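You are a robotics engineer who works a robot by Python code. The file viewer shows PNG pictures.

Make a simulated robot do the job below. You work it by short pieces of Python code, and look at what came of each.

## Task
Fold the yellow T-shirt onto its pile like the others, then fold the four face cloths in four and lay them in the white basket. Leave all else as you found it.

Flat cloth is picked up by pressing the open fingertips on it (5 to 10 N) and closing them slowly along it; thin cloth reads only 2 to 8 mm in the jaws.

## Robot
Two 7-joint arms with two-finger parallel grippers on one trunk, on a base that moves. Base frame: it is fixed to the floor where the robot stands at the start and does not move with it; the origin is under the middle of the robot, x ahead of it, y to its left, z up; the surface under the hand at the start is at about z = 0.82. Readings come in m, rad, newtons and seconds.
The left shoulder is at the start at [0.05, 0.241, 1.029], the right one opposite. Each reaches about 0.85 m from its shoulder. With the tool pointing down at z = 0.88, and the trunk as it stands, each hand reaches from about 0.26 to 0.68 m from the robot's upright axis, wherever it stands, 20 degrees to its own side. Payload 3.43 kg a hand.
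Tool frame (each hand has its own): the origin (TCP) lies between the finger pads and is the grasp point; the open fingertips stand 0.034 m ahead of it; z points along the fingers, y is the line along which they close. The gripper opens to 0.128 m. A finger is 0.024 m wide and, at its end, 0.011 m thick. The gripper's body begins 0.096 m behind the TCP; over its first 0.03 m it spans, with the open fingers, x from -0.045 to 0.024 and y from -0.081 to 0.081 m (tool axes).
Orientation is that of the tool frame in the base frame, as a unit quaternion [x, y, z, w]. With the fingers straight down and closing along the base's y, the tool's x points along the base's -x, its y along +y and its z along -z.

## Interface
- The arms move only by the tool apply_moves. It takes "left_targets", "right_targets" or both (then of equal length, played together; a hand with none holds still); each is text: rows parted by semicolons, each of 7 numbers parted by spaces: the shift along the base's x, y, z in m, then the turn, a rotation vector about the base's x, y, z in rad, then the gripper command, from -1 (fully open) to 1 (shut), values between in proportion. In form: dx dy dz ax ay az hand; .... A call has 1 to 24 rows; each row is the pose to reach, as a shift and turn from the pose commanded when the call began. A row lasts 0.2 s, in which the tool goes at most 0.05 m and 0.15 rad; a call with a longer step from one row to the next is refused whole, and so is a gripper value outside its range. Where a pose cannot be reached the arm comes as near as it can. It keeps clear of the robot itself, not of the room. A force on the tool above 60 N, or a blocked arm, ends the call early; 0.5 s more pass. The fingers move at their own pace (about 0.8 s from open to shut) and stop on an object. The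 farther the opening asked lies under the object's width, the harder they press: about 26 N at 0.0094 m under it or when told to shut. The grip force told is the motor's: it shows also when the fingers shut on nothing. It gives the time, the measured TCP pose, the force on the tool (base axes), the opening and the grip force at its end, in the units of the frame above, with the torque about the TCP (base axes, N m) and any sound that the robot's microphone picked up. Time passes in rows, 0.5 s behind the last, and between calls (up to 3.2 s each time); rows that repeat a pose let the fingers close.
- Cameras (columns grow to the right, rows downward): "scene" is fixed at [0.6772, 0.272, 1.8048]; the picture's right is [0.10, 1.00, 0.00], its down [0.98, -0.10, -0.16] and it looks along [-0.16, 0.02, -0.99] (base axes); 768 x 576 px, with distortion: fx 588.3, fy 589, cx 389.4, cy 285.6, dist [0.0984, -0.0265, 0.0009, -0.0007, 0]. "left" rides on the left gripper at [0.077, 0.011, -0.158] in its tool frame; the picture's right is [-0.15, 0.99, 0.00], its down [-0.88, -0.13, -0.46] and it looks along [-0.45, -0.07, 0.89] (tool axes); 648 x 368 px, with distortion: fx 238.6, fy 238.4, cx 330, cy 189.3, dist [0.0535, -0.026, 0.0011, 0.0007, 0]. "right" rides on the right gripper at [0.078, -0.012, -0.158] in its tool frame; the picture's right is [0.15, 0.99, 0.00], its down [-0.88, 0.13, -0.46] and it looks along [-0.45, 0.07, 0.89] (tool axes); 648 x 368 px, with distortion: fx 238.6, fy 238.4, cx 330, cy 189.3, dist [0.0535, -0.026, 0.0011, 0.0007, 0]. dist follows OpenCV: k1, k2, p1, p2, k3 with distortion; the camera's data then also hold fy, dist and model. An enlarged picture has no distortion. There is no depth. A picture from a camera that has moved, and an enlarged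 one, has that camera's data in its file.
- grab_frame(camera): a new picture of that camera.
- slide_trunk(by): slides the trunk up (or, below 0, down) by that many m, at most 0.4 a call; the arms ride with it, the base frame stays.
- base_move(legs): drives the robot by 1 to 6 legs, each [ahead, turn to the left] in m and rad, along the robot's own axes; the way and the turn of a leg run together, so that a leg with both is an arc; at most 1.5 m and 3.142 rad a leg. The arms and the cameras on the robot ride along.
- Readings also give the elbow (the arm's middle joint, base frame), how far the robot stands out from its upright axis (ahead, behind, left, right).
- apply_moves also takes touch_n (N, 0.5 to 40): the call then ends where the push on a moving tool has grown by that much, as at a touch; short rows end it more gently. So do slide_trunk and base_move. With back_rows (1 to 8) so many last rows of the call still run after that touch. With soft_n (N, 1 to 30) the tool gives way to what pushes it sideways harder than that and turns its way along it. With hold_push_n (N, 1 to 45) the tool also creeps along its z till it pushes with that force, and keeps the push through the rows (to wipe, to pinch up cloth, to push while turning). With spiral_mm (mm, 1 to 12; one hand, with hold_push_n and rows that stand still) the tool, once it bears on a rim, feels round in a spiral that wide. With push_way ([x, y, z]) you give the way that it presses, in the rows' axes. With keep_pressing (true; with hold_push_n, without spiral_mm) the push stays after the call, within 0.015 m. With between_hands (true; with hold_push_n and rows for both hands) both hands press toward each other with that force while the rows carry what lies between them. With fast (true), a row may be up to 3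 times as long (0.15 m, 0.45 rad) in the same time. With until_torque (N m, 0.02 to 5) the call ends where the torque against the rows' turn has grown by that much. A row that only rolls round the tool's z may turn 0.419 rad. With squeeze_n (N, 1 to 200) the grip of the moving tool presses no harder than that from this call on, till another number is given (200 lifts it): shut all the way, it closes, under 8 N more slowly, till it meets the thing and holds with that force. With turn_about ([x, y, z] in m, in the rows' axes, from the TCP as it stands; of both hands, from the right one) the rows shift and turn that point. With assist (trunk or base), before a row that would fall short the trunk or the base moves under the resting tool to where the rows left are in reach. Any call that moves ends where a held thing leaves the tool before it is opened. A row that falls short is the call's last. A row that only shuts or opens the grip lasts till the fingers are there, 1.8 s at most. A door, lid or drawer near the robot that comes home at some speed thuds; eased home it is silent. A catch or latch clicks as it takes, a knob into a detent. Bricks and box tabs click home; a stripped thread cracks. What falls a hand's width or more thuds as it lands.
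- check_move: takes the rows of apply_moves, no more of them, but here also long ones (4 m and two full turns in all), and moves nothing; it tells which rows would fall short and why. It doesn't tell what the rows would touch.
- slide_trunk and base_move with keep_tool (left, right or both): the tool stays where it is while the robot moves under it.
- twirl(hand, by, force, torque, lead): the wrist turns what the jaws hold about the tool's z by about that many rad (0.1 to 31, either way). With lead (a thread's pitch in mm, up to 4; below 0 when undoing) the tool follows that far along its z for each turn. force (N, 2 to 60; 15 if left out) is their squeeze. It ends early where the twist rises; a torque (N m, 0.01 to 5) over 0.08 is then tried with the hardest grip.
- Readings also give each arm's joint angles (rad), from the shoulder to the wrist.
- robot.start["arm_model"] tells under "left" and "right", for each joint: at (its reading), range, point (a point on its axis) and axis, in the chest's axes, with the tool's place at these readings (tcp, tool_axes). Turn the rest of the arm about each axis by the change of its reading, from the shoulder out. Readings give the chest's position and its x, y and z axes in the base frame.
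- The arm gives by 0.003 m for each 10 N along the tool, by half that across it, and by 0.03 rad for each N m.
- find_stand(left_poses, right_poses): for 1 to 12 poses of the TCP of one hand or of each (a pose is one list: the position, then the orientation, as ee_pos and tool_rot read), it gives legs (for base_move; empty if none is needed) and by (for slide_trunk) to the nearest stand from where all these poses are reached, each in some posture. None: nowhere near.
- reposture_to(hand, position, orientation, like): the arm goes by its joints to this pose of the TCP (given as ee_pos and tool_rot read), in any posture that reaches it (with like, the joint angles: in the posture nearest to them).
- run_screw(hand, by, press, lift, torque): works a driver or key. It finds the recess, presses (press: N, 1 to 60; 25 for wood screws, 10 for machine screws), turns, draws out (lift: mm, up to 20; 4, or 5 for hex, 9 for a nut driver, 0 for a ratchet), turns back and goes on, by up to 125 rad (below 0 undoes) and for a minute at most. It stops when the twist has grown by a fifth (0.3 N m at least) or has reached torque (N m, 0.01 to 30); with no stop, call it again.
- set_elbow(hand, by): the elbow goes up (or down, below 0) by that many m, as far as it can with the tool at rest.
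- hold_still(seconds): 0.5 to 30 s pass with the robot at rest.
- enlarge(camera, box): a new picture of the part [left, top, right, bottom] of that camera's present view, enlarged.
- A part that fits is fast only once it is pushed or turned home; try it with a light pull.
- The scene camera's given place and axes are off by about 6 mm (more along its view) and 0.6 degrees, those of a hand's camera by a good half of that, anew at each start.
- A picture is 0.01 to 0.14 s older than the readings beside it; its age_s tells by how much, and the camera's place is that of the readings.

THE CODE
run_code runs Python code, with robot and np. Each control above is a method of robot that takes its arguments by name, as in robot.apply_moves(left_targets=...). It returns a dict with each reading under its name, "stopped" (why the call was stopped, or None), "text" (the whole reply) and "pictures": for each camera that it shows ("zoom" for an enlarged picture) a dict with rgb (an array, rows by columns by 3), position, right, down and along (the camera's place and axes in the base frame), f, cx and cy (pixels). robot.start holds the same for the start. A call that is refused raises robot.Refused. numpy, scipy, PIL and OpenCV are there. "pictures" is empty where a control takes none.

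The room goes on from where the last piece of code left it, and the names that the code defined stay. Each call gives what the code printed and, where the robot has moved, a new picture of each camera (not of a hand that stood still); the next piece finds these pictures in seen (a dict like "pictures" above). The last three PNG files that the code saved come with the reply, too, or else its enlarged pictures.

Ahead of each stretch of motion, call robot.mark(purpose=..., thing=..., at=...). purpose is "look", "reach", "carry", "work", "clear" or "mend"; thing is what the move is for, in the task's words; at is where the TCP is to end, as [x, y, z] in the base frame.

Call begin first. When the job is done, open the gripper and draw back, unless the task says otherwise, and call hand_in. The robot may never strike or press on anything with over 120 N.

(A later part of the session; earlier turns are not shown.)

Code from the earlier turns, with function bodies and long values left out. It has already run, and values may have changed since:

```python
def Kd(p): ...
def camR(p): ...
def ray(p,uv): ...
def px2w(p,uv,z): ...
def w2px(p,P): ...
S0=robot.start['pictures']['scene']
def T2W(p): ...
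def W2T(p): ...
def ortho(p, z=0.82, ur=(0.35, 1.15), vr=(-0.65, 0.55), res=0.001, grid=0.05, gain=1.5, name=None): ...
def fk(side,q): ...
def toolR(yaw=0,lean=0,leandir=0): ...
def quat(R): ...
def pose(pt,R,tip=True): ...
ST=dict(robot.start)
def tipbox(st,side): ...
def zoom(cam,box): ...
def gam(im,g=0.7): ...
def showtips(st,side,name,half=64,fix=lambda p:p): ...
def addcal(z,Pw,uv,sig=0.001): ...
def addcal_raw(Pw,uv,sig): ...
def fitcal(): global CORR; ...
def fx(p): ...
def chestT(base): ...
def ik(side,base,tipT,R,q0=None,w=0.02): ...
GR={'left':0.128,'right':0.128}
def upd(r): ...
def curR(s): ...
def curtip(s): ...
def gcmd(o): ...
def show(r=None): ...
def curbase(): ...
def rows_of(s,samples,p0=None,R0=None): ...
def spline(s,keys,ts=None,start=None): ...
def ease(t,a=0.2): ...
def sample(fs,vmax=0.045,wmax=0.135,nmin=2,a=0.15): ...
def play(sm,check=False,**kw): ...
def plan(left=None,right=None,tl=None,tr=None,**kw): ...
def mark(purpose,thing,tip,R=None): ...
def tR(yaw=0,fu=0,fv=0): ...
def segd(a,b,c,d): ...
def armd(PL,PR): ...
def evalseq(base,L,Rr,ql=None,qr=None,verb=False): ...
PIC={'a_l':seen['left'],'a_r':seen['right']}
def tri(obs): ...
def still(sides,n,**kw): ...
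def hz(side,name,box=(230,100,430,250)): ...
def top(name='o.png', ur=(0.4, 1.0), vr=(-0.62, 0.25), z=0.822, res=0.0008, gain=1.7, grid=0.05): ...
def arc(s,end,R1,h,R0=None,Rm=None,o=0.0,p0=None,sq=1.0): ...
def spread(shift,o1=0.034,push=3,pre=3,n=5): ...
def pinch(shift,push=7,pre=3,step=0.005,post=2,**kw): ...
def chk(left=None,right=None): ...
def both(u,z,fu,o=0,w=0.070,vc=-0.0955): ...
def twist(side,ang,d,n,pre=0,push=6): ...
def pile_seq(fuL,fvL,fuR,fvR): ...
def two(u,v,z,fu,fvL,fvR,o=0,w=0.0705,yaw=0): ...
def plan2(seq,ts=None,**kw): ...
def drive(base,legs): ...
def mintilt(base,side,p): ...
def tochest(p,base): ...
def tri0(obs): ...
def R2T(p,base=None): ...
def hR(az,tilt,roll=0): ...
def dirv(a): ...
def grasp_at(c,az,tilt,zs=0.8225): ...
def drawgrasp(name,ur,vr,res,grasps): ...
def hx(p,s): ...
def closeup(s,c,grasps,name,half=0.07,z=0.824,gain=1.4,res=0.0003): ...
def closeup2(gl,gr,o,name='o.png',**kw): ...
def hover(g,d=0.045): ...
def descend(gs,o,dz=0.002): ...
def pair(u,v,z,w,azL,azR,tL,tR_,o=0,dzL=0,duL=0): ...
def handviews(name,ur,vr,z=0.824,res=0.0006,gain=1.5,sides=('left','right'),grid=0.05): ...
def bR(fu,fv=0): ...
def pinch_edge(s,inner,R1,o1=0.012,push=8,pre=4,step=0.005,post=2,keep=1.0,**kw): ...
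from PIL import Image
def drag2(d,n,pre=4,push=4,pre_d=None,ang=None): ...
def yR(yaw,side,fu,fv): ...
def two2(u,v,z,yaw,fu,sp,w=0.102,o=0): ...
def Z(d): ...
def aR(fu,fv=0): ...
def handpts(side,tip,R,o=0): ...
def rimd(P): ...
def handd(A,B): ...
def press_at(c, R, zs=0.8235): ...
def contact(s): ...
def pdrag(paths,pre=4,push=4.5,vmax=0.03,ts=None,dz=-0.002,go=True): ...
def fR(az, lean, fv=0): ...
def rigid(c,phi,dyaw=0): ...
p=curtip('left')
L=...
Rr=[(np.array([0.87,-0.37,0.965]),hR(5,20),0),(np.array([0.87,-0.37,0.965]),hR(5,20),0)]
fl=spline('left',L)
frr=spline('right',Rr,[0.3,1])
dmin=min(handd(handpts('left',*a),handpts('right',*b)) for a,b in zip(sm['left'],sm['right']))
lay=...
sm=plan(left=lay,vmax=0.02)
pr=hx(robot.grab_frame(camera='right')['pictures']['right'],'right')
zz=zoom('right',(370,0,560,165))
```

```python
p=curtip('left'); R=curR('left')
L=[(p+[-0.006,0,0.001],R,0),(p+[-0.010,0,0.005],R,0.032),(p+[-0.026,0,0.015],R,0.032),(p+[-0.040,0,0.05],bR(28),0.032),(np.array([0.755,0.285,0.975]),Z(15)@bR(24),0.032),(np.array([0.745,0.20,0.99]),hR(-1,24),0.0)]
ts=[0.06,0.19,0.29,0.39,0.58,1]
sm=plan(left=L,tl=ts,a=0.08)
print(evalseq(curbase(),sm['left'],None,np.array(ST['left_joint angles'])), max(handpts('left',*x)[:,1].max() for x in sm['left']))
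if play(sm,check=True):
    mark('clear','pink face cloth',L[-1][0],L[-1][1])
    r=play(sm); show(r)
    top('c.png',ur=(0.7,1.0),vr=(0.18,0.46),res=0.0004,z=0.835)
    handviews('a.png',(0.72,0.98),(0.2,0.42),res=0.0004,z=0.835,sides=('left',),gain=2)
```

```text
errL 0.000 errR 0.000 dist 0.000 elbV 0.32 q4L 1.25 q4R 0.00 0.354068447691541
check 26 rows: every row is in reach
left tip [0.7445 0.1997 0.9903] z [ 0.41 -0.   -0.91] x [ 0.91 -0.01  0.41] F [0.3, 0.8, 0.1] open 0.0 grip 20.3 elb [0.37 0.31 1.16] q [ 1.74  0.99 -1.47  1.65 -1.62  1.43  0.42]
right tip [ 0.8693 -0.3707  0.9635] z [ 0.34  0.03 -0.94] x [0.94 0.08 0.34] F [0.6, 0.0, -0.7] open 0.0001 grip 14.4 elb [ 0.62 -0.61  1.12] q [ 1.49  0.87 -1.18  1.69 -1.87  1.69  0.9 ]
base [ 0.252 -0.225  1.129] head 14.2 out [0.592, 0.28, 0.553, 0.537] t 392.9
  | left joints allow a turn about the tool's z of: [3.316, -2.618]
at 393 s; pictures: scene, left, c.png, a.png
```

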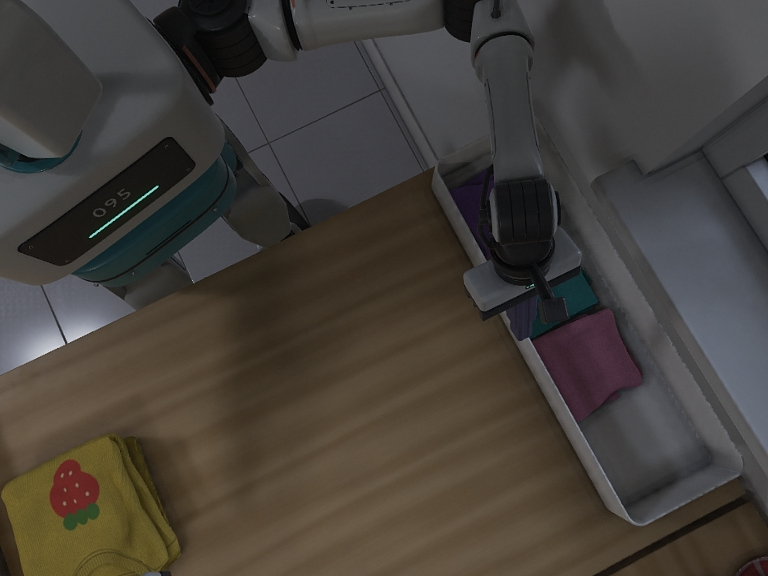

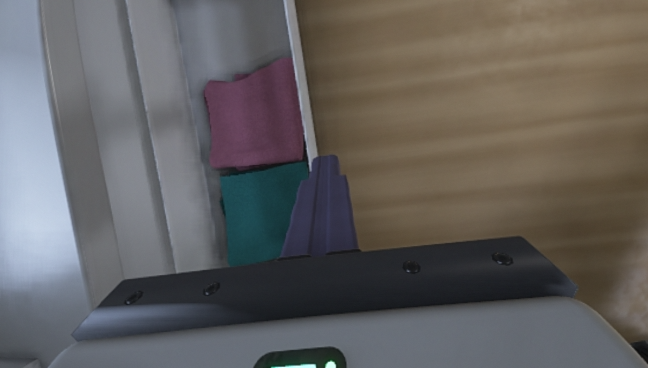

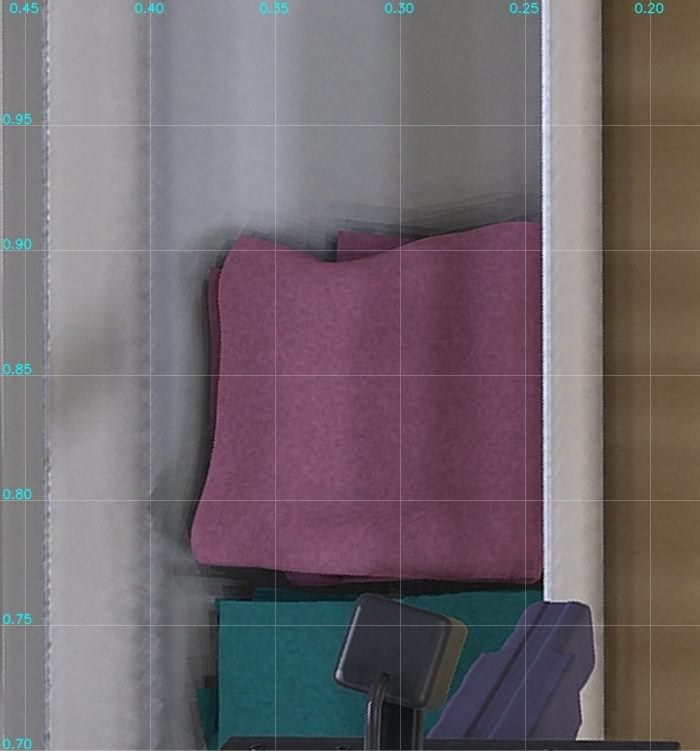

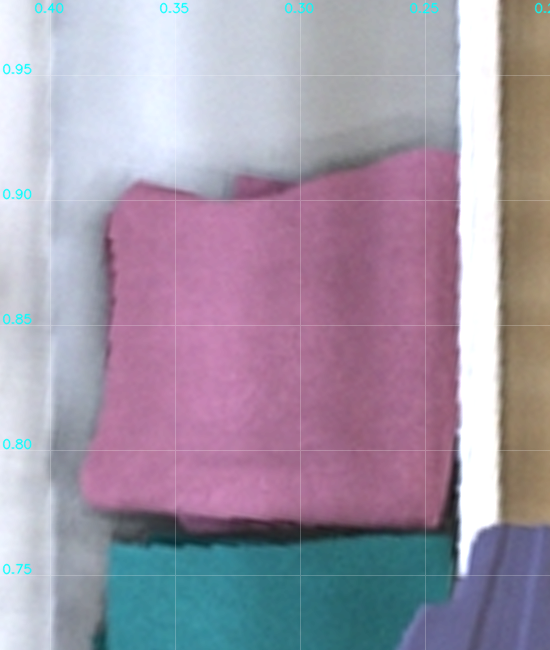

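```python
b=curbase(); bb=(b[0],b[1],-19.5,b[3])
q,e,a,P=ik('right',bb,curtip('right'),curR('right'),np.array(ST['right_joint angles'])); print(q.round(2),e)
mark('reach','orange face cloth',[0.90,-0.14,0.99],hR(-35,24))
r=upd(robot.base_move(legs=[[0,float(np.radians(-33.7))]],keep_tool='right')); show(r)
pr=hx(robot.grab_frame(camera='right')['pictures']['right'],'right')
```

```text
[ 1.61 -0.09 -1.27  0.85 -1.9   1.51  0.49] 5.675986631769793e-05
left tip [ 0.8952 -0.1324  0.991 ] z [ 0.34 -0.22 -0.92] x [ 0.76 -0.5   0.4 ] F [-0.2, 0.8, 1.0] open 0.0 grip 20.2 elb [0.63 0.16 1.16] q [ 1.74  0.98 -1.46  1.64 -1.63  1.44  0.41]
right tip [ 0.8736 -0.3567  0.9631] z [ 0.34  0.03 -0.94] x [0.93 0.1  0.34] F [0.3, 0.9, 0.5] open 0.0001 grip 14.6 elb [ 0.53 -0.51  1.15] q [ 1.62 -0.12 -1.28  0.82 -1.9   1.5   0.48]
base [ 0.252 -0.225  1.129] head -18.6 out [0.649, 0.28, 0.552, 0.297] t 398.7
at 399 s; pictures: scene, right, left
```

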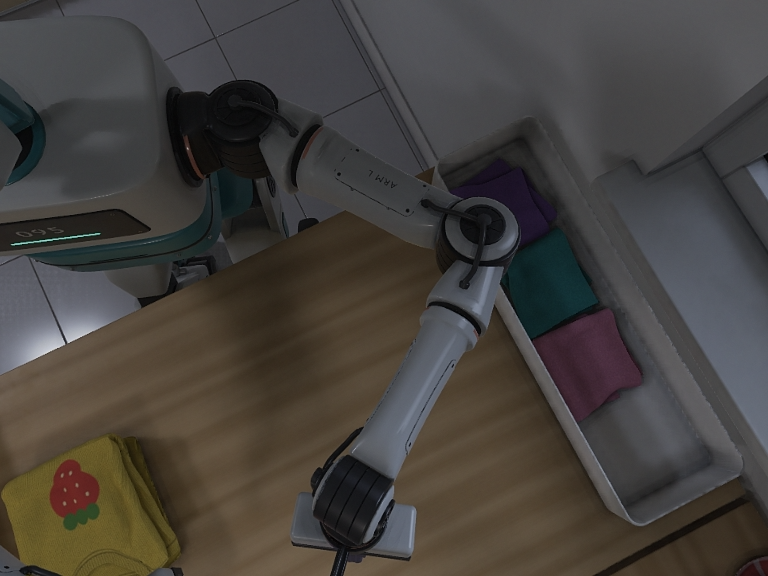

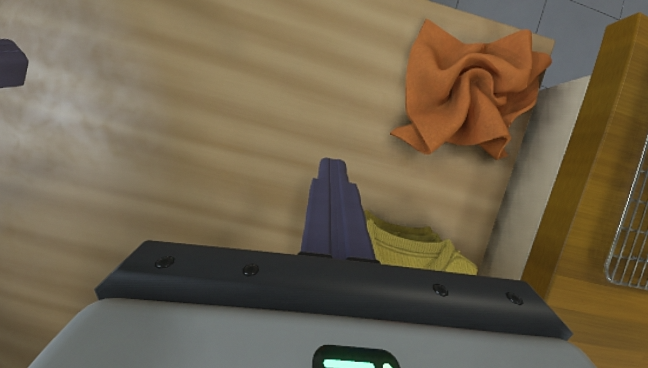

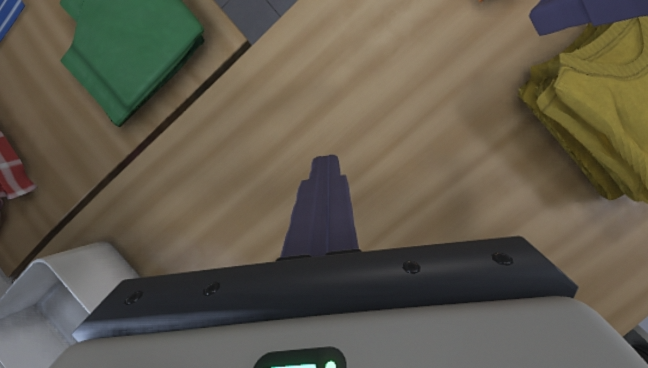

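```python
def piled(P):
    lo=np.array([0.59,-0.585,0]); hi=np.array([0.825,-0.375,0.893]); return np.linalg.norm(np.maximum(np.maximum(lo-P,P-hi),0),axis=1).min()
def safe(sm):
    o={}
    H={s:[handpts(s,*x) for x in sm[s]] for s in sm}
    n=len(next(iter(sm.values())))
    for s in ('left','right'):
        if s not in H: H[s]=[handpts(s,curtip(s),curR(s),GR[s])]*n
    o['hands']=min(handd(a,b) for a,b in zip(H['left'],H['right'])); o['pile']=min(piled(a) for s in sm for a in H[s])
    print({k:round(v,3) for k,v in o.items()}, evalseq(curbase(),sm.get('left'),sm.get('right'),np.array(ST['left_joint angles']),np.array(ST['right_joint angles'])))
    return o['hands']>0.025 and o['pile']>0.012
R=hR(-40,33); g=press_at((0.944,-0.446),R)
L=[(np.array([0.90,-0.27,0.955]),hR(-37,27),0),(g+[-0.02,0.025,0.04],R,0)]
Rr=[(np.array([0.86,-0.51,0.955]),hR(-3,29),0),(np.array([0.855,-0.575,0.945]),hR(-8,35),0)]
sm=plan(left=L,right=Rr,tl=[0.5,1],tr=[0.5,1])
if safe(sm) and play(sm,check=True):
    mark('reach','orange face cloth',g,R)
    r=play(sm); show(r)
    handviews('a.png',(0.89,1.05),(-0.64,-0.39),res=0.0003,grid=0.02,gain=1.3)
    hz('left','b.png',(270,60,420,190))
```

```text
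{'hands': np.float64(0.053), 'pile': np.float64(0.049)} errL 0.000 errR 0.000 dist 0.188 elbV 0.16 q4L 1.06 q4R 0.88
check 10 rows: every row is in reach
left tip [ 0.9305 -0.4271  0.8677] z [ 0.41 -0.34 -0.84] x [ 0.64 -0.54  0.54] F [0.1, 0.2, 0.8] open 0.0 grip 20.5 elb [ 0.68 -0.07  1.11] q [ 1.5   0.22 -1.57  1.06 -1.92  1.03  0.56]
right tip [ 0.8564 -0.5752  0.9461] z [ 0.57 -0.08 -0.82] x [ 0.81 -0.11  0.57] F [0.9, -0.7, -1.0] open 0.0001 grip 14.7 elb [ 0.44 -0.69  1.1 ] q [ 1.46  0.52 -1.27  1.41 -2.08  1.31  0.68]
base [ 0.253 -0.224  1.129] head -18.6 out [0.719, 0.28, 0.351, 0.449] t 401.1
  | left joints allow a turn about the tool's z of: [3.491, -2.793]
  | right joints allow a turn about the tool's z of: [2.793, -3.84]
at 401 s; pictures: scene, right, left, a.png, b.png
```

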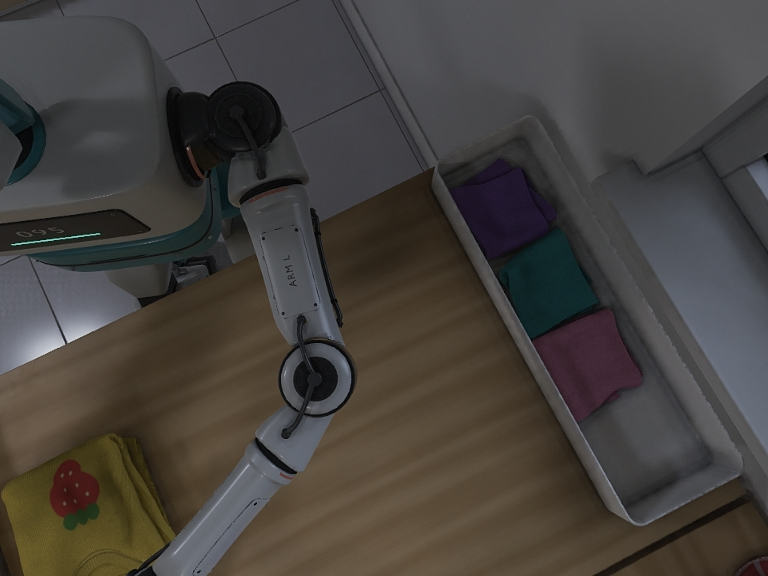

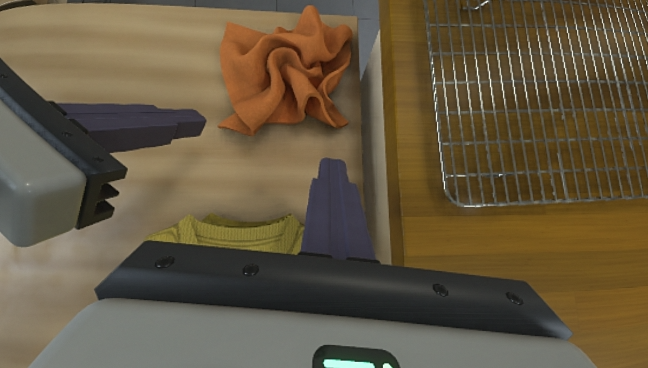

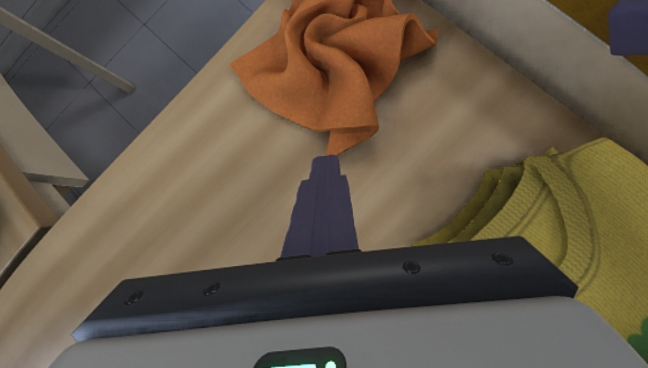

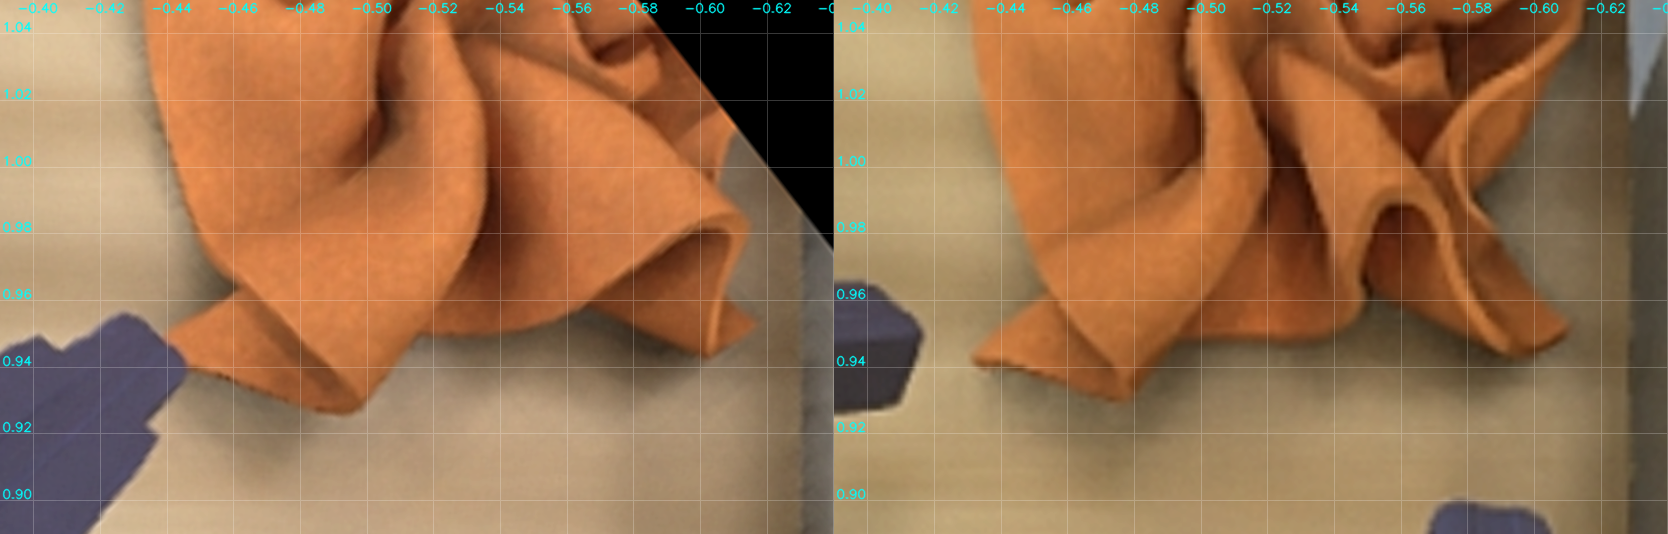

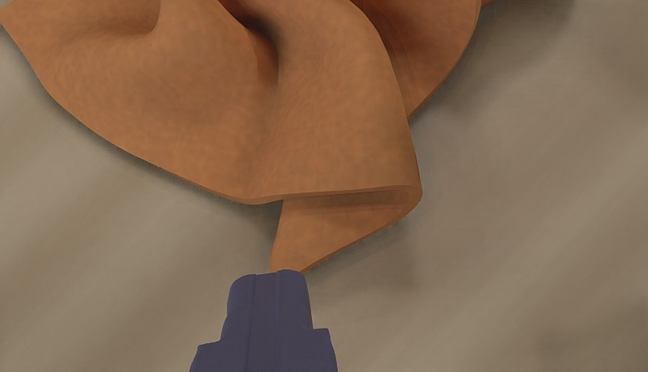

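```python
R=hR(-37,41); g=press_at((0.993,-0.457),R)
L=[(g+[-0.012,0.012,0.03],R,0),(g+[0,0,0.002],R,0)]
sm=plan(left=L,vmax=0.025,nmin=6)
if safe(sm) and play(sm,check=True):
    mark('reach','orange face cloth',g,R)
    r=play(sm); print(r['stopped'],contact('left'))
    mark('work','orange face cloth',[0.99,-0.235,0.83],hR(-25,30))
    r=pdrag({'left':[((0.984,-0.235),hR(-27,30))]},pre=3,dz=0); show(r)
    handviews('a.png',(0.8,1.16),(-0.6,-0.16),res=0.0005,gain=1.3)
```

```text
{'hands': np.float64(0.054), 'pile': np.float64(0.03)} errL 0.000 errR 0.000 dist 0.000 elbV -0.07 q4L 0.55 q4R 0.00
check 6 rows: every row is in reach
None [ 0.99378306 -0.4565319   0.82635936]
errL 0.000 errR 0.000 dist 0.000 elbV 0.05 q4L 0.57 q4R 0.00
check 12 rows: every row is in reach
left tip [ 0.9921 -0.2406  0.8294] z [ 0.45 -0.23 -0.86] x [ 0.77 -0.39  0.5 ] F [0.9, -1.5, 4.8] open 0.0 grip 19.7 elb [0.68 0.05 1.09] q [ 1.44  0.59 -1.55  1.19 -1.92  1.01  0.55]
right tip [ 0.8557 -0.5747  0.9453] z [ 0.57 -0.08 -0.82] x [ 0.81 -0.11  0.57] F [-0.4, -0.4, -1.1] open 0.0001 grip 14.4 elb [ 0.44 -0.69  1.1 ] q [ 1.46  0.52 -1.27  1.41 -2.08  1.31  0.68]
base [ 0.253 -0.224  1.129] head -18.6 out [0.718, 0.28, 0.458, 0.449] t 405.7
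  | left joints allow a turn about the tool's z of: [3.491, -2.618]
at 406 s; pictures: scene, left, a.png
```

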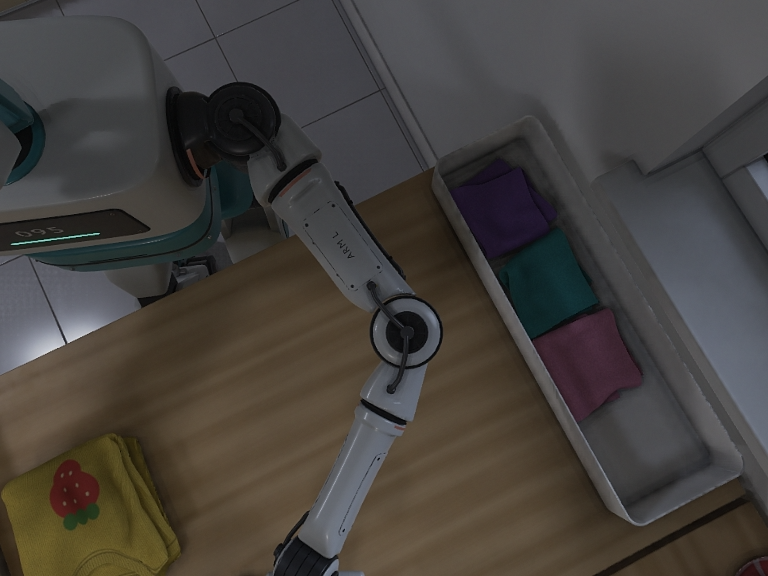

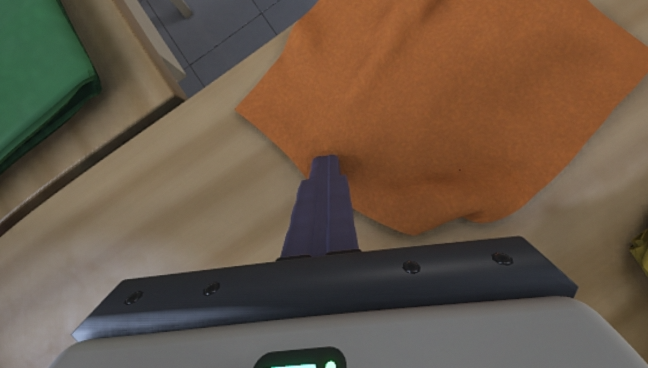

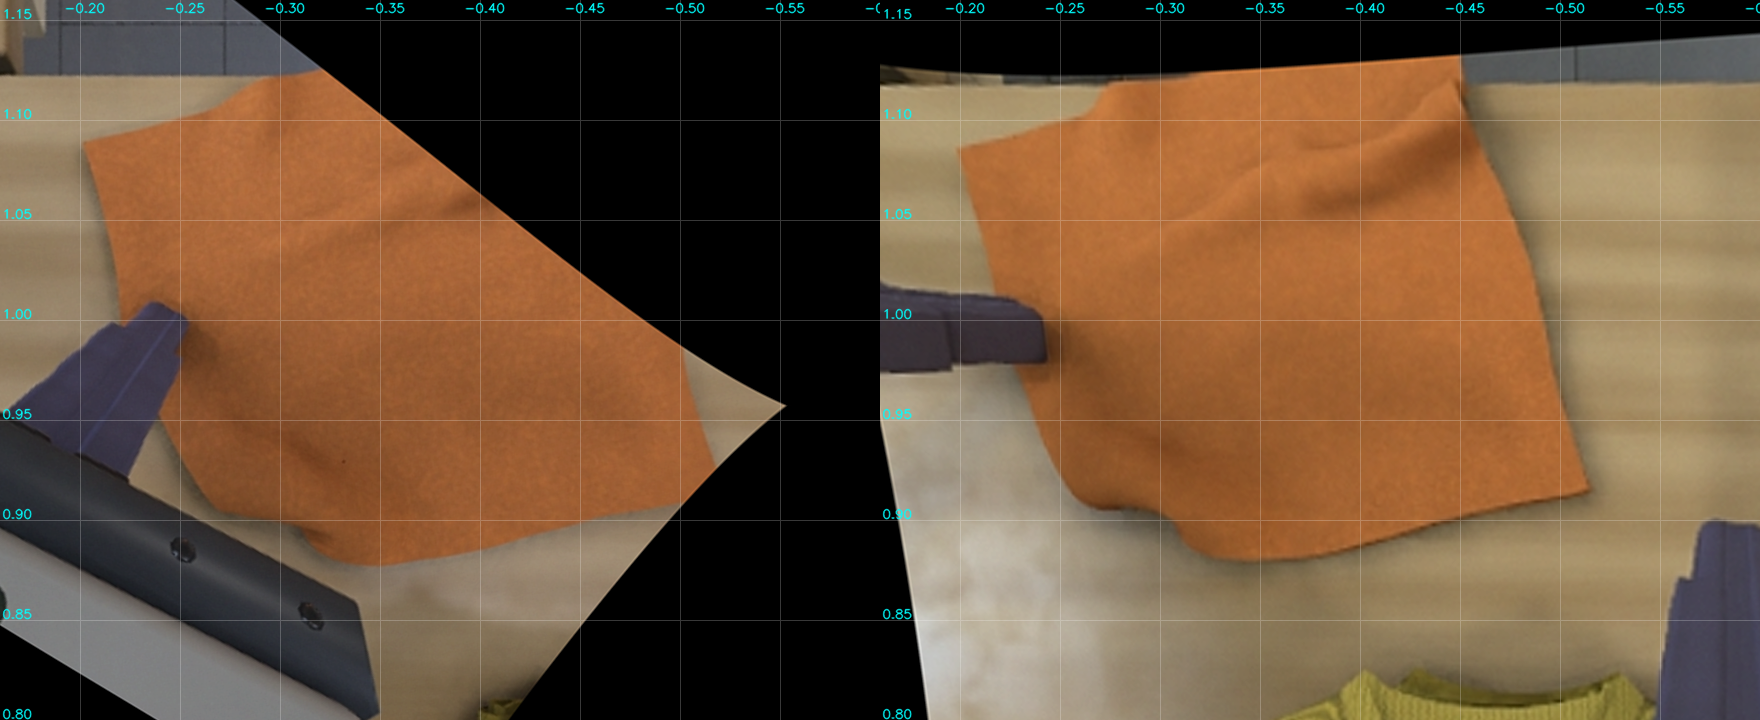

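```python
RL=hR(-30,22); gL=press_at((0.917,-0.286),RL,0.827); RR=hR(-2,35); gR=press_at((0.924,-0.500),RR)
pL=curtip('left')
L=[(pL+[-0.008,-0.003,0.022],hR(-27,29),0),(gL+[0.004,0.003,0.024],RL,0),(gL+[0,0,0.002],RL,0)]
Rr=[(np.array([0.895,-0.545,0.915]),hR(-6,35),0),(gR+[-0.004,-0.002,0.024],RR,0),(gR+[0,0,0.002],RR,0)]
sm=plan(left=L,right=Rr,tl=[0.25,0.72,1],tr=[0.3,0.72,1],vmax=0.03)
if safe(sm) and play(sm,check=True):
    mark('reach','orange face cloth',gL,RL)
    r=play(sm); show(r)
    cl=contact('left'); cr=contact('right'); D=np.linalg.norm((cl-cr)[:2]); print(cl,cr,D)
    def fromR(u,v,yaw): return np.array([u,v])+(D-0.001)*np.array([-np.sin(np.radians(yaw)),np.cos(np.radians(yaw))]),np.array([u,v])
    K=[fromR(0.888,-0.385,5),fromR(0.805,-0.308,-1),fromR(0.72,-0.29,-9),fromR(0.635,-0.287,-14)]
    paths={'left':[(k[0],R) for k,R in zip(K,[hR(-24,19),hR(-18,13),hR(-17,9),hR(-18,6)])],'right':[(k[1],R) for k,R in zip(K,[hR(7,32),hR(14,26),hR(18,22),hR(20,19)])]}
    ts=[0.29,0.58,0.79,1]
    kw={s:[(press_at(c,R,contact(s)[2]),R,0) for c,R in paths[s]] for s in paths}
    safe(plan(**kw,tl=ts,tr=ts)); pdrag(paths,pre=3,ts=ts,dz=0,go=False)
    handviews('a.png',(0.84,1.12),(-0.56,-0.18),res=0.0005,gain=1.3)
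```

```text
{'hands': np.float64(0.069), 'pile': np.float64(0.019)} errL 0.000 errR 0.000 dist 0.215 elbV 0.05 q4L 1.20 q4R 0.94
check 9 rows: every row is in reach
left tip [ 0.9272 -0.2891  0.8311] z [ 0.33 -0.19 -0.93] x [ 0.8  -0.46  0.38] F [-0.4, 0.3, 3.3] open 0.0 grip 20.2 elb [0.69 0.02 1.1 ] q [ 1.47  0.48 -1.56  1.25 -1.86  1.19  0.62]
right tip [ 0.9321 -0.5002  0.8315] z [ 0.58 -0.02 -0.82] x [ 0.82 -0.03  0.58] F [0.1, -0.3, 1.8] open 0.0001 grip 14.4 elb [ 0.49 -0.6   1.06] q [ 1.33  0.18 -1.35  0.94 -2.17  1.02  0.54]
base [ 0.252 -0.224  1.129] head -18.6 out [0.745, 0.28, 0.431, 0.345] t 407.9
  | left joints allow a turn about the tool's z of: [3.665, -2.443]
  | right joints allow a turn about the tool's z of: [2.793, -3.665]
[ 0.91837582 -0.28406236  0.8269583 ] [ 0.92313271 -0.49963946  0.82516343] 0.21562957825106882
{'hands': np.float64(0.067), 'pile': np.float64(0.007)} errL 0.000 errR 0.000 dist 0.215 elbV 0.22 q4L 1.31 q4R 0.96
errL 0.000 errR 0.000 dist 0.215 elbV 0.22 q4L 1.26 q4R 0.95
hands apart 0.06668410333908943
check 20 rows: every row is in reach
at 408 s; pictures: scene, right, left, a.png
```

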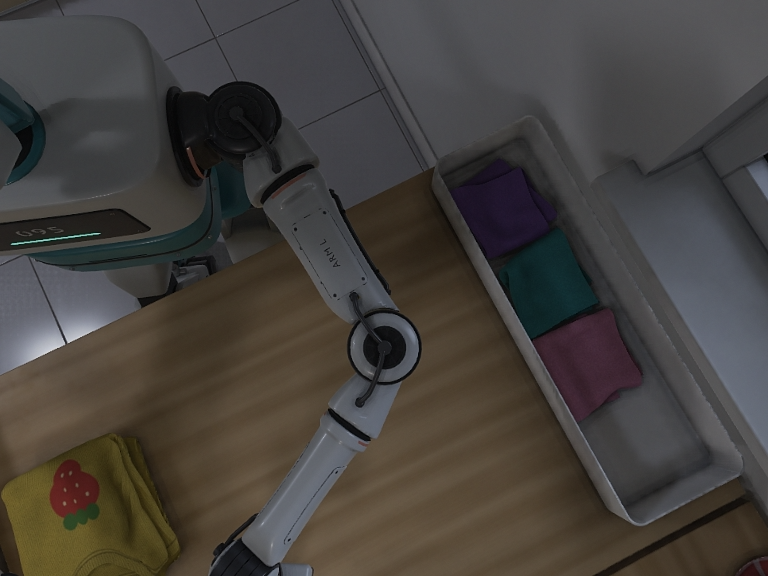

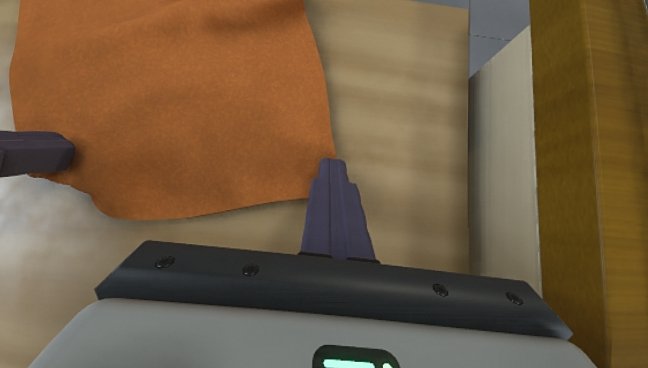

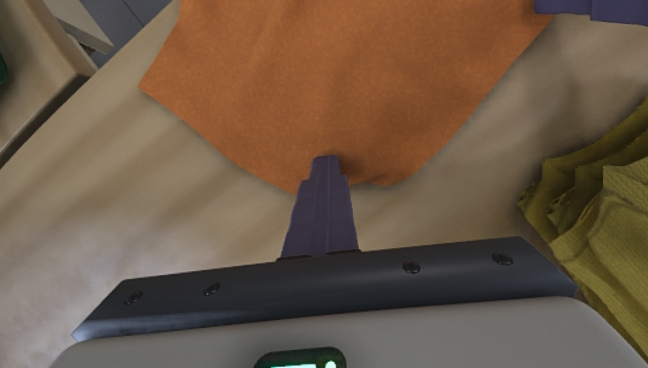

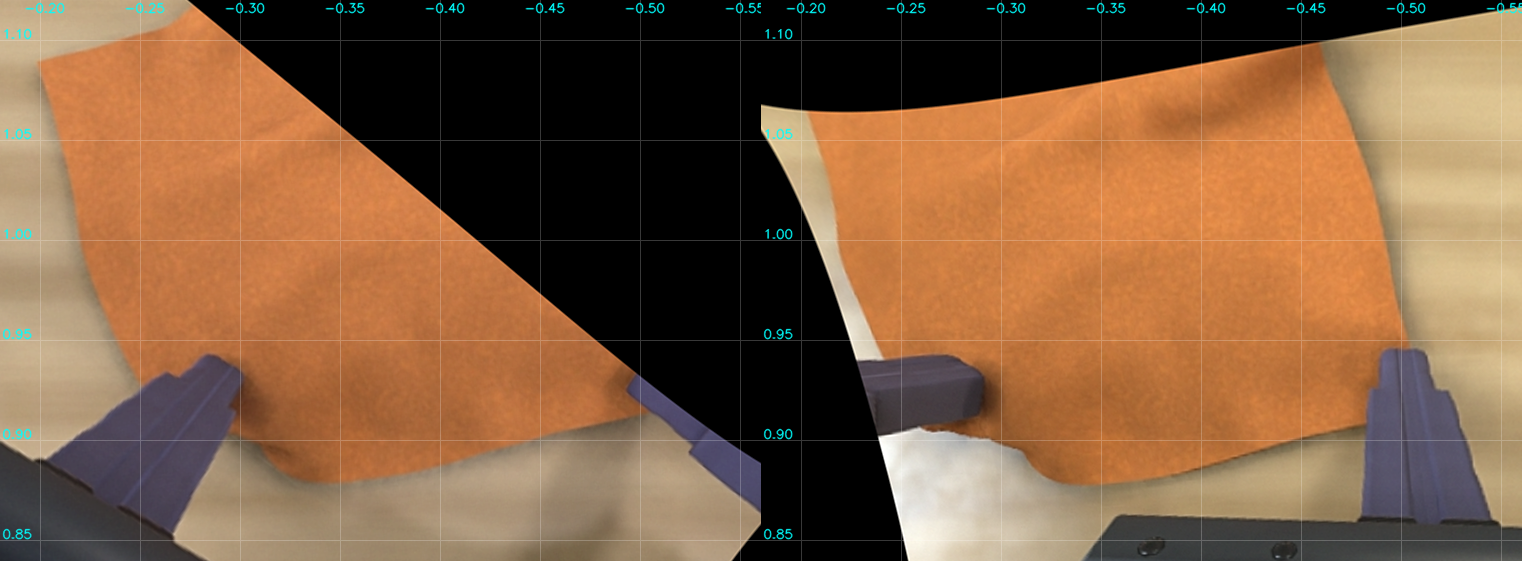

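```python
K=[fromR(0.908,-0.385,5),fromR(0.84,-0.297,0),fromR(0.735,-0.28,-9),fromR(0.637,-0.282,-14)]
paths={'left':[(k[0],R) for k,R in zip(K,[hR(-24,19),hR(-18,13),hR(-17,9),hR(-18,6)])],'right':[(k[1],R) for k,R in zip(K,[hR(6,31),hR(14,26),hR(18,21),hR(20,18)])]}
ts=[0.27,0.53,0.77,1]
kw={s:[(press_at(c,R,contact(s)[2]),R,0) for c,R in paths[s]] for s in paths}
if safe(plan(**kw,tl=ts,tr=ts)):
    mark('work','orange face cloth',kw['left'][-1][0],kw['left'][-1][1])
    r=pdrag(paths,pre=2,ts=ts,dz=0); show(r)
    top('c.png',ur=(0.56,0.98),vr=(-0.38,0.06),res=0.0005)
```

```text
{'hands': np.float64(0.066), 'pile': np.float64(0.019)} errL 0.000 errR 0.000 dist 0.214 elbV 0.22 q4L 1.29 q4R 0.91
errL 0.000 errR 0.000 dist 0.214 elbV 0.22 q4L 1.26 q4R 0.91
hands apart 0.06576305775696725
check 21 rows: every row is in reach
left tip [ 0.6962 -0.0762  0.8282] z [ 0.1  -0.03 -0.99] x [ 0.95 -0.31  0.11] F [1.5, -0.3, 4.3] open 0.0 grip 20.3 elb [0.58 0.22 1.11] q [ 1.41  1.23 -1.52  2.25 -1.77  1.48  1.04]
right tip [ 0.6495 -0.2777  0.8267] z [ 0.3   0.11 -0.95] x [0.89 0.33 0.32] F [2.0, 1.7, 6.2] open 0.0001 grip 14.2 elb [ 0.49 -0.59  1.04] q [ 1.28  0.17 -1.46  1.91 -2.1   1.54  1.01]
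base [ 0.253 -0.224  1.129] head -18.6 out [0.451, 0.28, 0.588, 0.33] t 412.6
  | left joints allow a turn about the tool's z of: [4.014, -1.92]
  | right joints allow a turn about the tool's z of: [2.443, -4.189]
at 413 s; pictures: scene, right, left, c.png
```

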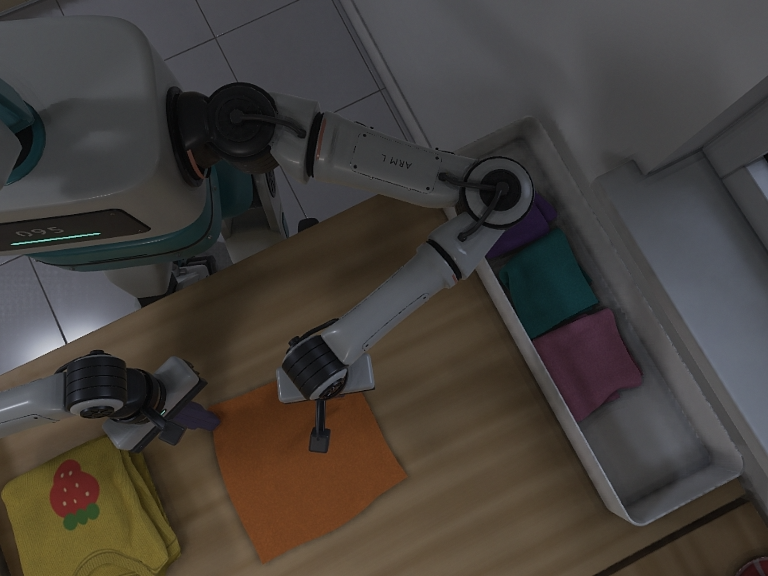

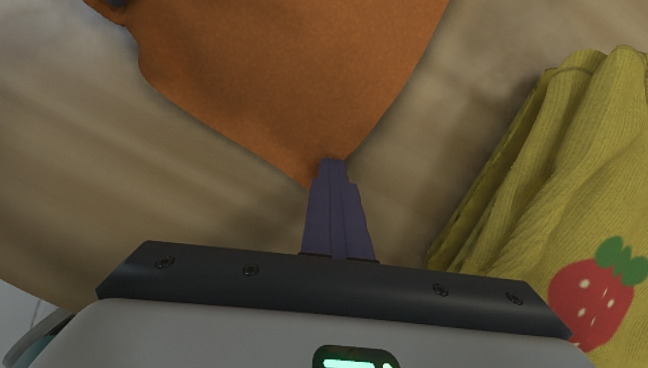

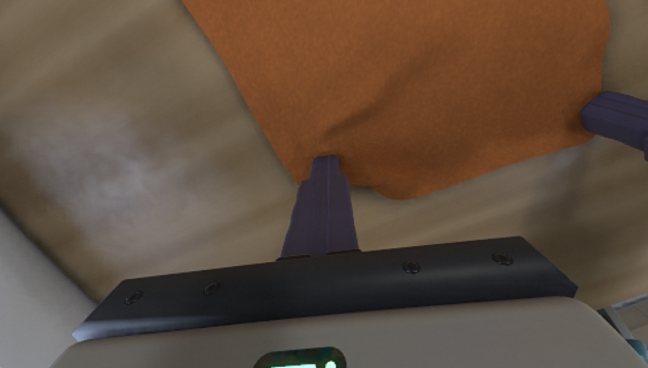

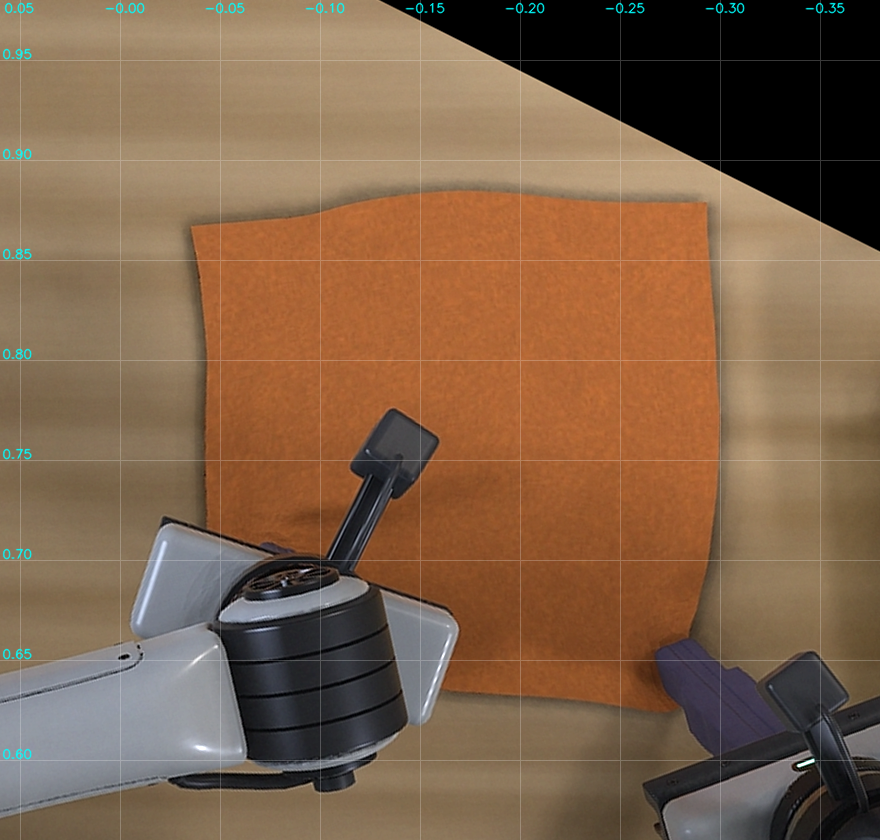

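```python
pL=curtip('left'); RL=curR('left'); pR=curtip('right'); RR=curR('right')
gl=grasp_at((0.739,-0.053),-90,12); gr=grasp_at((0.7515,-0.2875),90,12)
L=[(pL+[0,0,0.022],RL,0),(gl[0]+[-0.004,0,0.035],gl[1],0.042),(gl[0]+[0,0,0.003],gl[1],0.042)]
Rr=[(pR+[0,0,0.02],RR,0),(gr[0]+[-0.008,0,0.035],gr[1],0.042),(gr[0]+[0,0,0.003],gr[1],0.042)]
ts=[0.12,0.80,1]
sm=plan(left=L,right=Rr,tl=ts,tr=ts)
if safe(sm) and play(sm,check=True):
    mark('reach','orange face cloth',L[-1][0],L[-1][1])
    r=play(sm); show(r)
    top('c.png',ur=(0.58,0.92),vr=(-0.36,0.02),res=0.0005)
    handviews('a.png',(0.6,0.90),(-0.33,0.0),res=0.0005)
    hz('left','b.png',(280,70,480,230))
```

```text
{'hands': np.float64(0.073), 'pile': np.float64(0.045)} errL 0.000 errR 0.000 dist 0.213 elbV 0.24 q4L 2.00 q4R 1.06
check 17 rows: every row is in reach
left tip [ 0.7391 -0.0623  0.8239] z [-0.   -0.2  -0.98] x [-0.   -0.98  0.2 ] F [-1.1, 0.4, 5.1] open 0.042 grip 0.1 elb [0.57 0.23 1.11] q [ 1.37  1.3  -1.47  1.99 -1.55  1.34 -0.58]
right tip [ 0.7524 -0.279   0.8251] z [ 0.    0.2  -0.98] x [0.   0.98 0.2 ] F [0.1, -0.1, 3.8] open 0.0424 grip 0.1 elb [ 0.52 -0.53  1.08] q [ 1.4  -0.07 -1.42  1.05 -1.66  1.48 -0.8 ]
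base [ 0.251 -0.224  1.129] head -18.6 out [0.571, 0.28, 0.598, 0.295] t 416.5
  | left joints allow a turn about the tool's z of: [2.443, -3.491]
  | right joints allow a turn about the tool's z of: [3.84, -2.094]
at 417 s; pictures: scene, right, left, c.png, a.png, b.png
```

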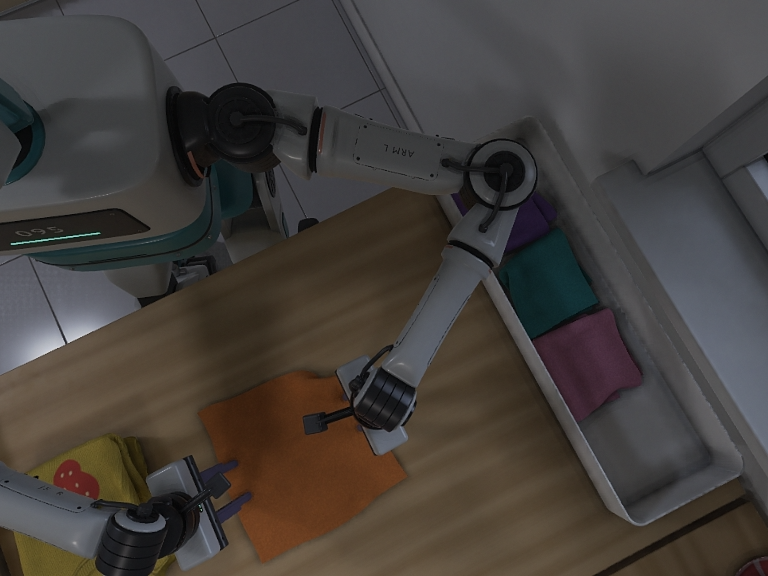

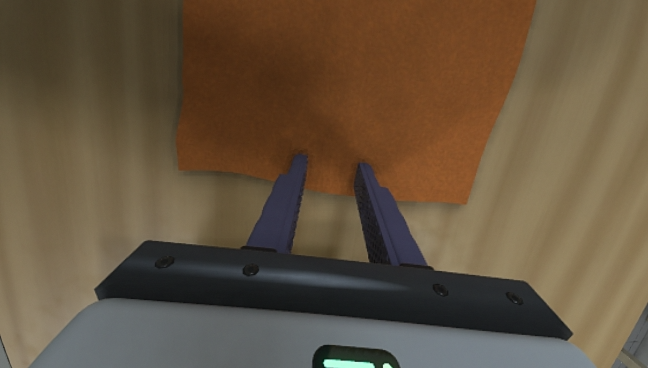

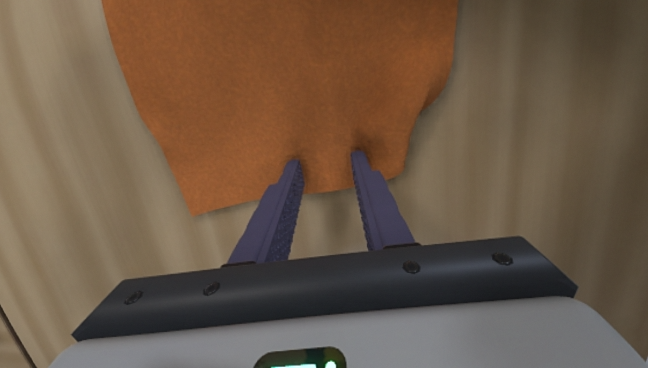

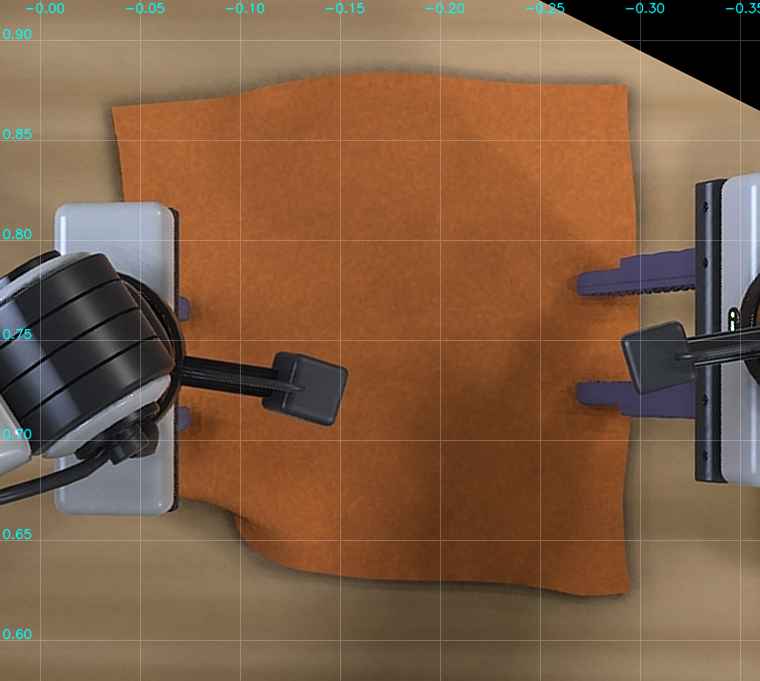

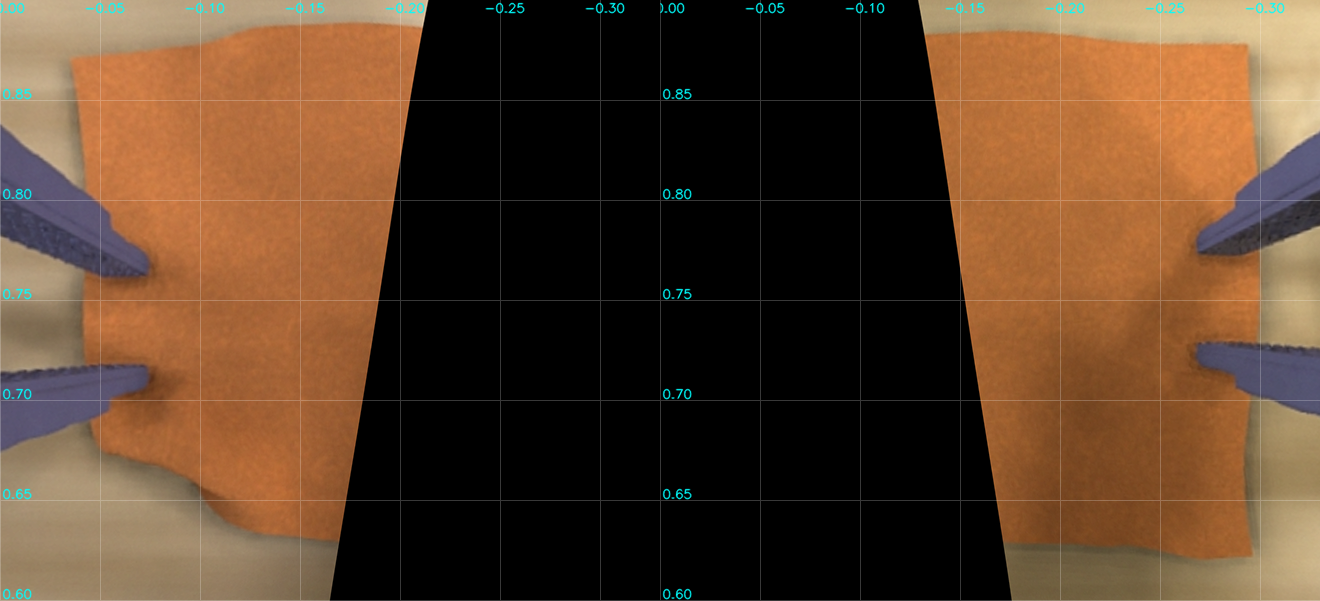

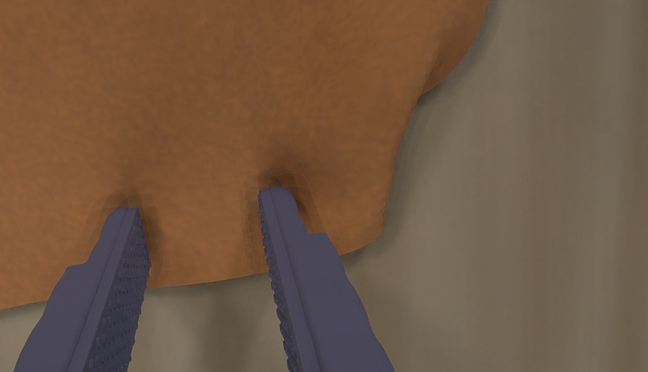

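```python
mark('reach','orange face cloth',curtip('left'),curR('left'))
r=pinch({'left':[0,0.001,0],'right':[-0.0005,-0.001,0]},push=9,pre=2,push_way=[0,0,-1]); print(ST['left_opening'],ST['right_opening'],r['stopped'])
W=0.1055
seq=[two2(0.765,-0.17,0.872,0,3,16,w=0.1075),two2(0.81,-0.17,0.935,-7,11,21,w=W),two2(0.84,-0.17,0.972,-12,17,22,w=W)]
def along(u): return -0.17+(0.84-u)*np.tan(np.radians(12))*0.7
lay=[two2(0.834,along(0.834),0.937,-12,16,22,w=W),two2(0.803,along(0.803),0.898,-12,16,22,w=W),two2(0.755,along(0.755),0.858,-12,15,20,w=W),two2(0.717,along(0.717),0.838,-12,14,18,w=W)]
print(evalseq(curbase(),[a for a,b in seq+lay],[b for a,b in seq+lay],np.array(ST['left_joint angles']),np.array(ST['right_joint angles']),verb=True))
if 0.003<ST['left_opening']<0.006 and ST['right_opening']>0.003:
    sm=plan2(seq,vmax=0.026)
    if safe(sm) and play(sm,check=True):
        mark('work','orange face cloth',lay[-1][0][0],lay[-1][0][1])
        r=play(sm)
show(r)
hz('left','a.png',(220,10,450,230))
q=w2px(fx(S0),T2W([curtip('left')-[0,0.06,0.05]]))[0]; z=zoom('scene',[q[0]-100,min(q[1]-70,576-140),q[0]+90,min(q[1]+70,576)]); Image.fromarray(gam(z['rgb'],0.7)).save('c.png')
```

```text
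0.0041 0.0044 None
[0.    0.    0.234 0.24  1.944 1.081] [ 1.42  1.34 -1.4   1.94 -1.47  1.36 -0.65] [ 1.44 -0.03 -1.35  1.08 -1.62  1.48 -0.81]
[0.    0.    0.235 0.233 1.769 1.171] [ 1.5   1.29 -1.32  1.77 -1.39  1.38 -0.89] [ 1.51  0.03 -1.29  1.17 -1.66  1.41 -0.66]
[0.    0.    0.236 0.221 1.636 1.207] [ 1.55  1.24 -1.28  1.64 -1.38  1.41 -1.04] [ 1.57  0.02 -1.28  1.21 -1.74  1.37 -0.52]
[0.    0.    0.236 0.226 1.668 1.246] [ 1.49  1.26 -1.31  1.67 -1.39  1.33 -1.06] [ 1.51  0.04 -1.31  1.25 -1.76  1.33 -0.51]
[0.    0.    0.236 0.245 1.816 1.427] [ 1.41  1.36 -1.35  1.82 -1.41  1.21 -1.03] [ 1.44  0.11 -1.36  1.43 -1.84  1.29 -0.39]
[0.    0.    0.234 0.262 2.006 1.614] [ 1.34  1.47 -1.41  2.01 -1.49  1.11 -0.95] [ 1.37  0.15 -1.43  1.61 -1.92  1.3  -0.24]
[0.    0.    0.231 0.272 2.143 1.734] [ 1.3   1.54 -1.45  2.14 -1.57  1.07 -0.87] [ 1.35  0.17 -1.47  1.73 -1.97  1.33 -0.13]
errL 0.000 errR 0.000 dist 0.231 elbV 0.27 q4L 1.64 q4R 1.08
{'hands': np.float64(0.102), 'pile': np.float64(0.062)} errL 0.000 errR 0.000 dist 0.231 elbV 0.24 q4L 1.64 q4R 1.06
check 9 rows: every row is in reach
left tip [ 0.8618 -0.0664  0.9659] z [ 0.19 -0.41 -0.89] x [-0.24 -0.9   0.36] F [0.2, 0.8, -0.1] open 0.0039 grip 25.6 elb [0.58 0.22 1.13] q [ 1.51  1.24 -1.25  1.65 -1.39  1.41 -1.04]
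right tip [ 0.8186 -0.2738  0.9643] z [ 0.33  0.3  -0.89] x [0.14 0.92 0.36] F [-0.2, -0.2, -0.4] open 0.0042 grip 26.3 elb [ 0.52 -0.56  1.13] q [ 1.57  0.03 -1.3   1.21 -1.73  1.36 -0.52]
base [ 0.252 -0.224  1.129] head -18.6 out [0.59, 0.28, 0.59, 0.297] t 423.7
  | left joints allow a turn about the tool's z of: [1.92, -4.014]
  | right joints allow a turn about the tool's z of: [3.665, -2.443]
at 424 s; pictures: scene, right, left, a.png, c.png
```

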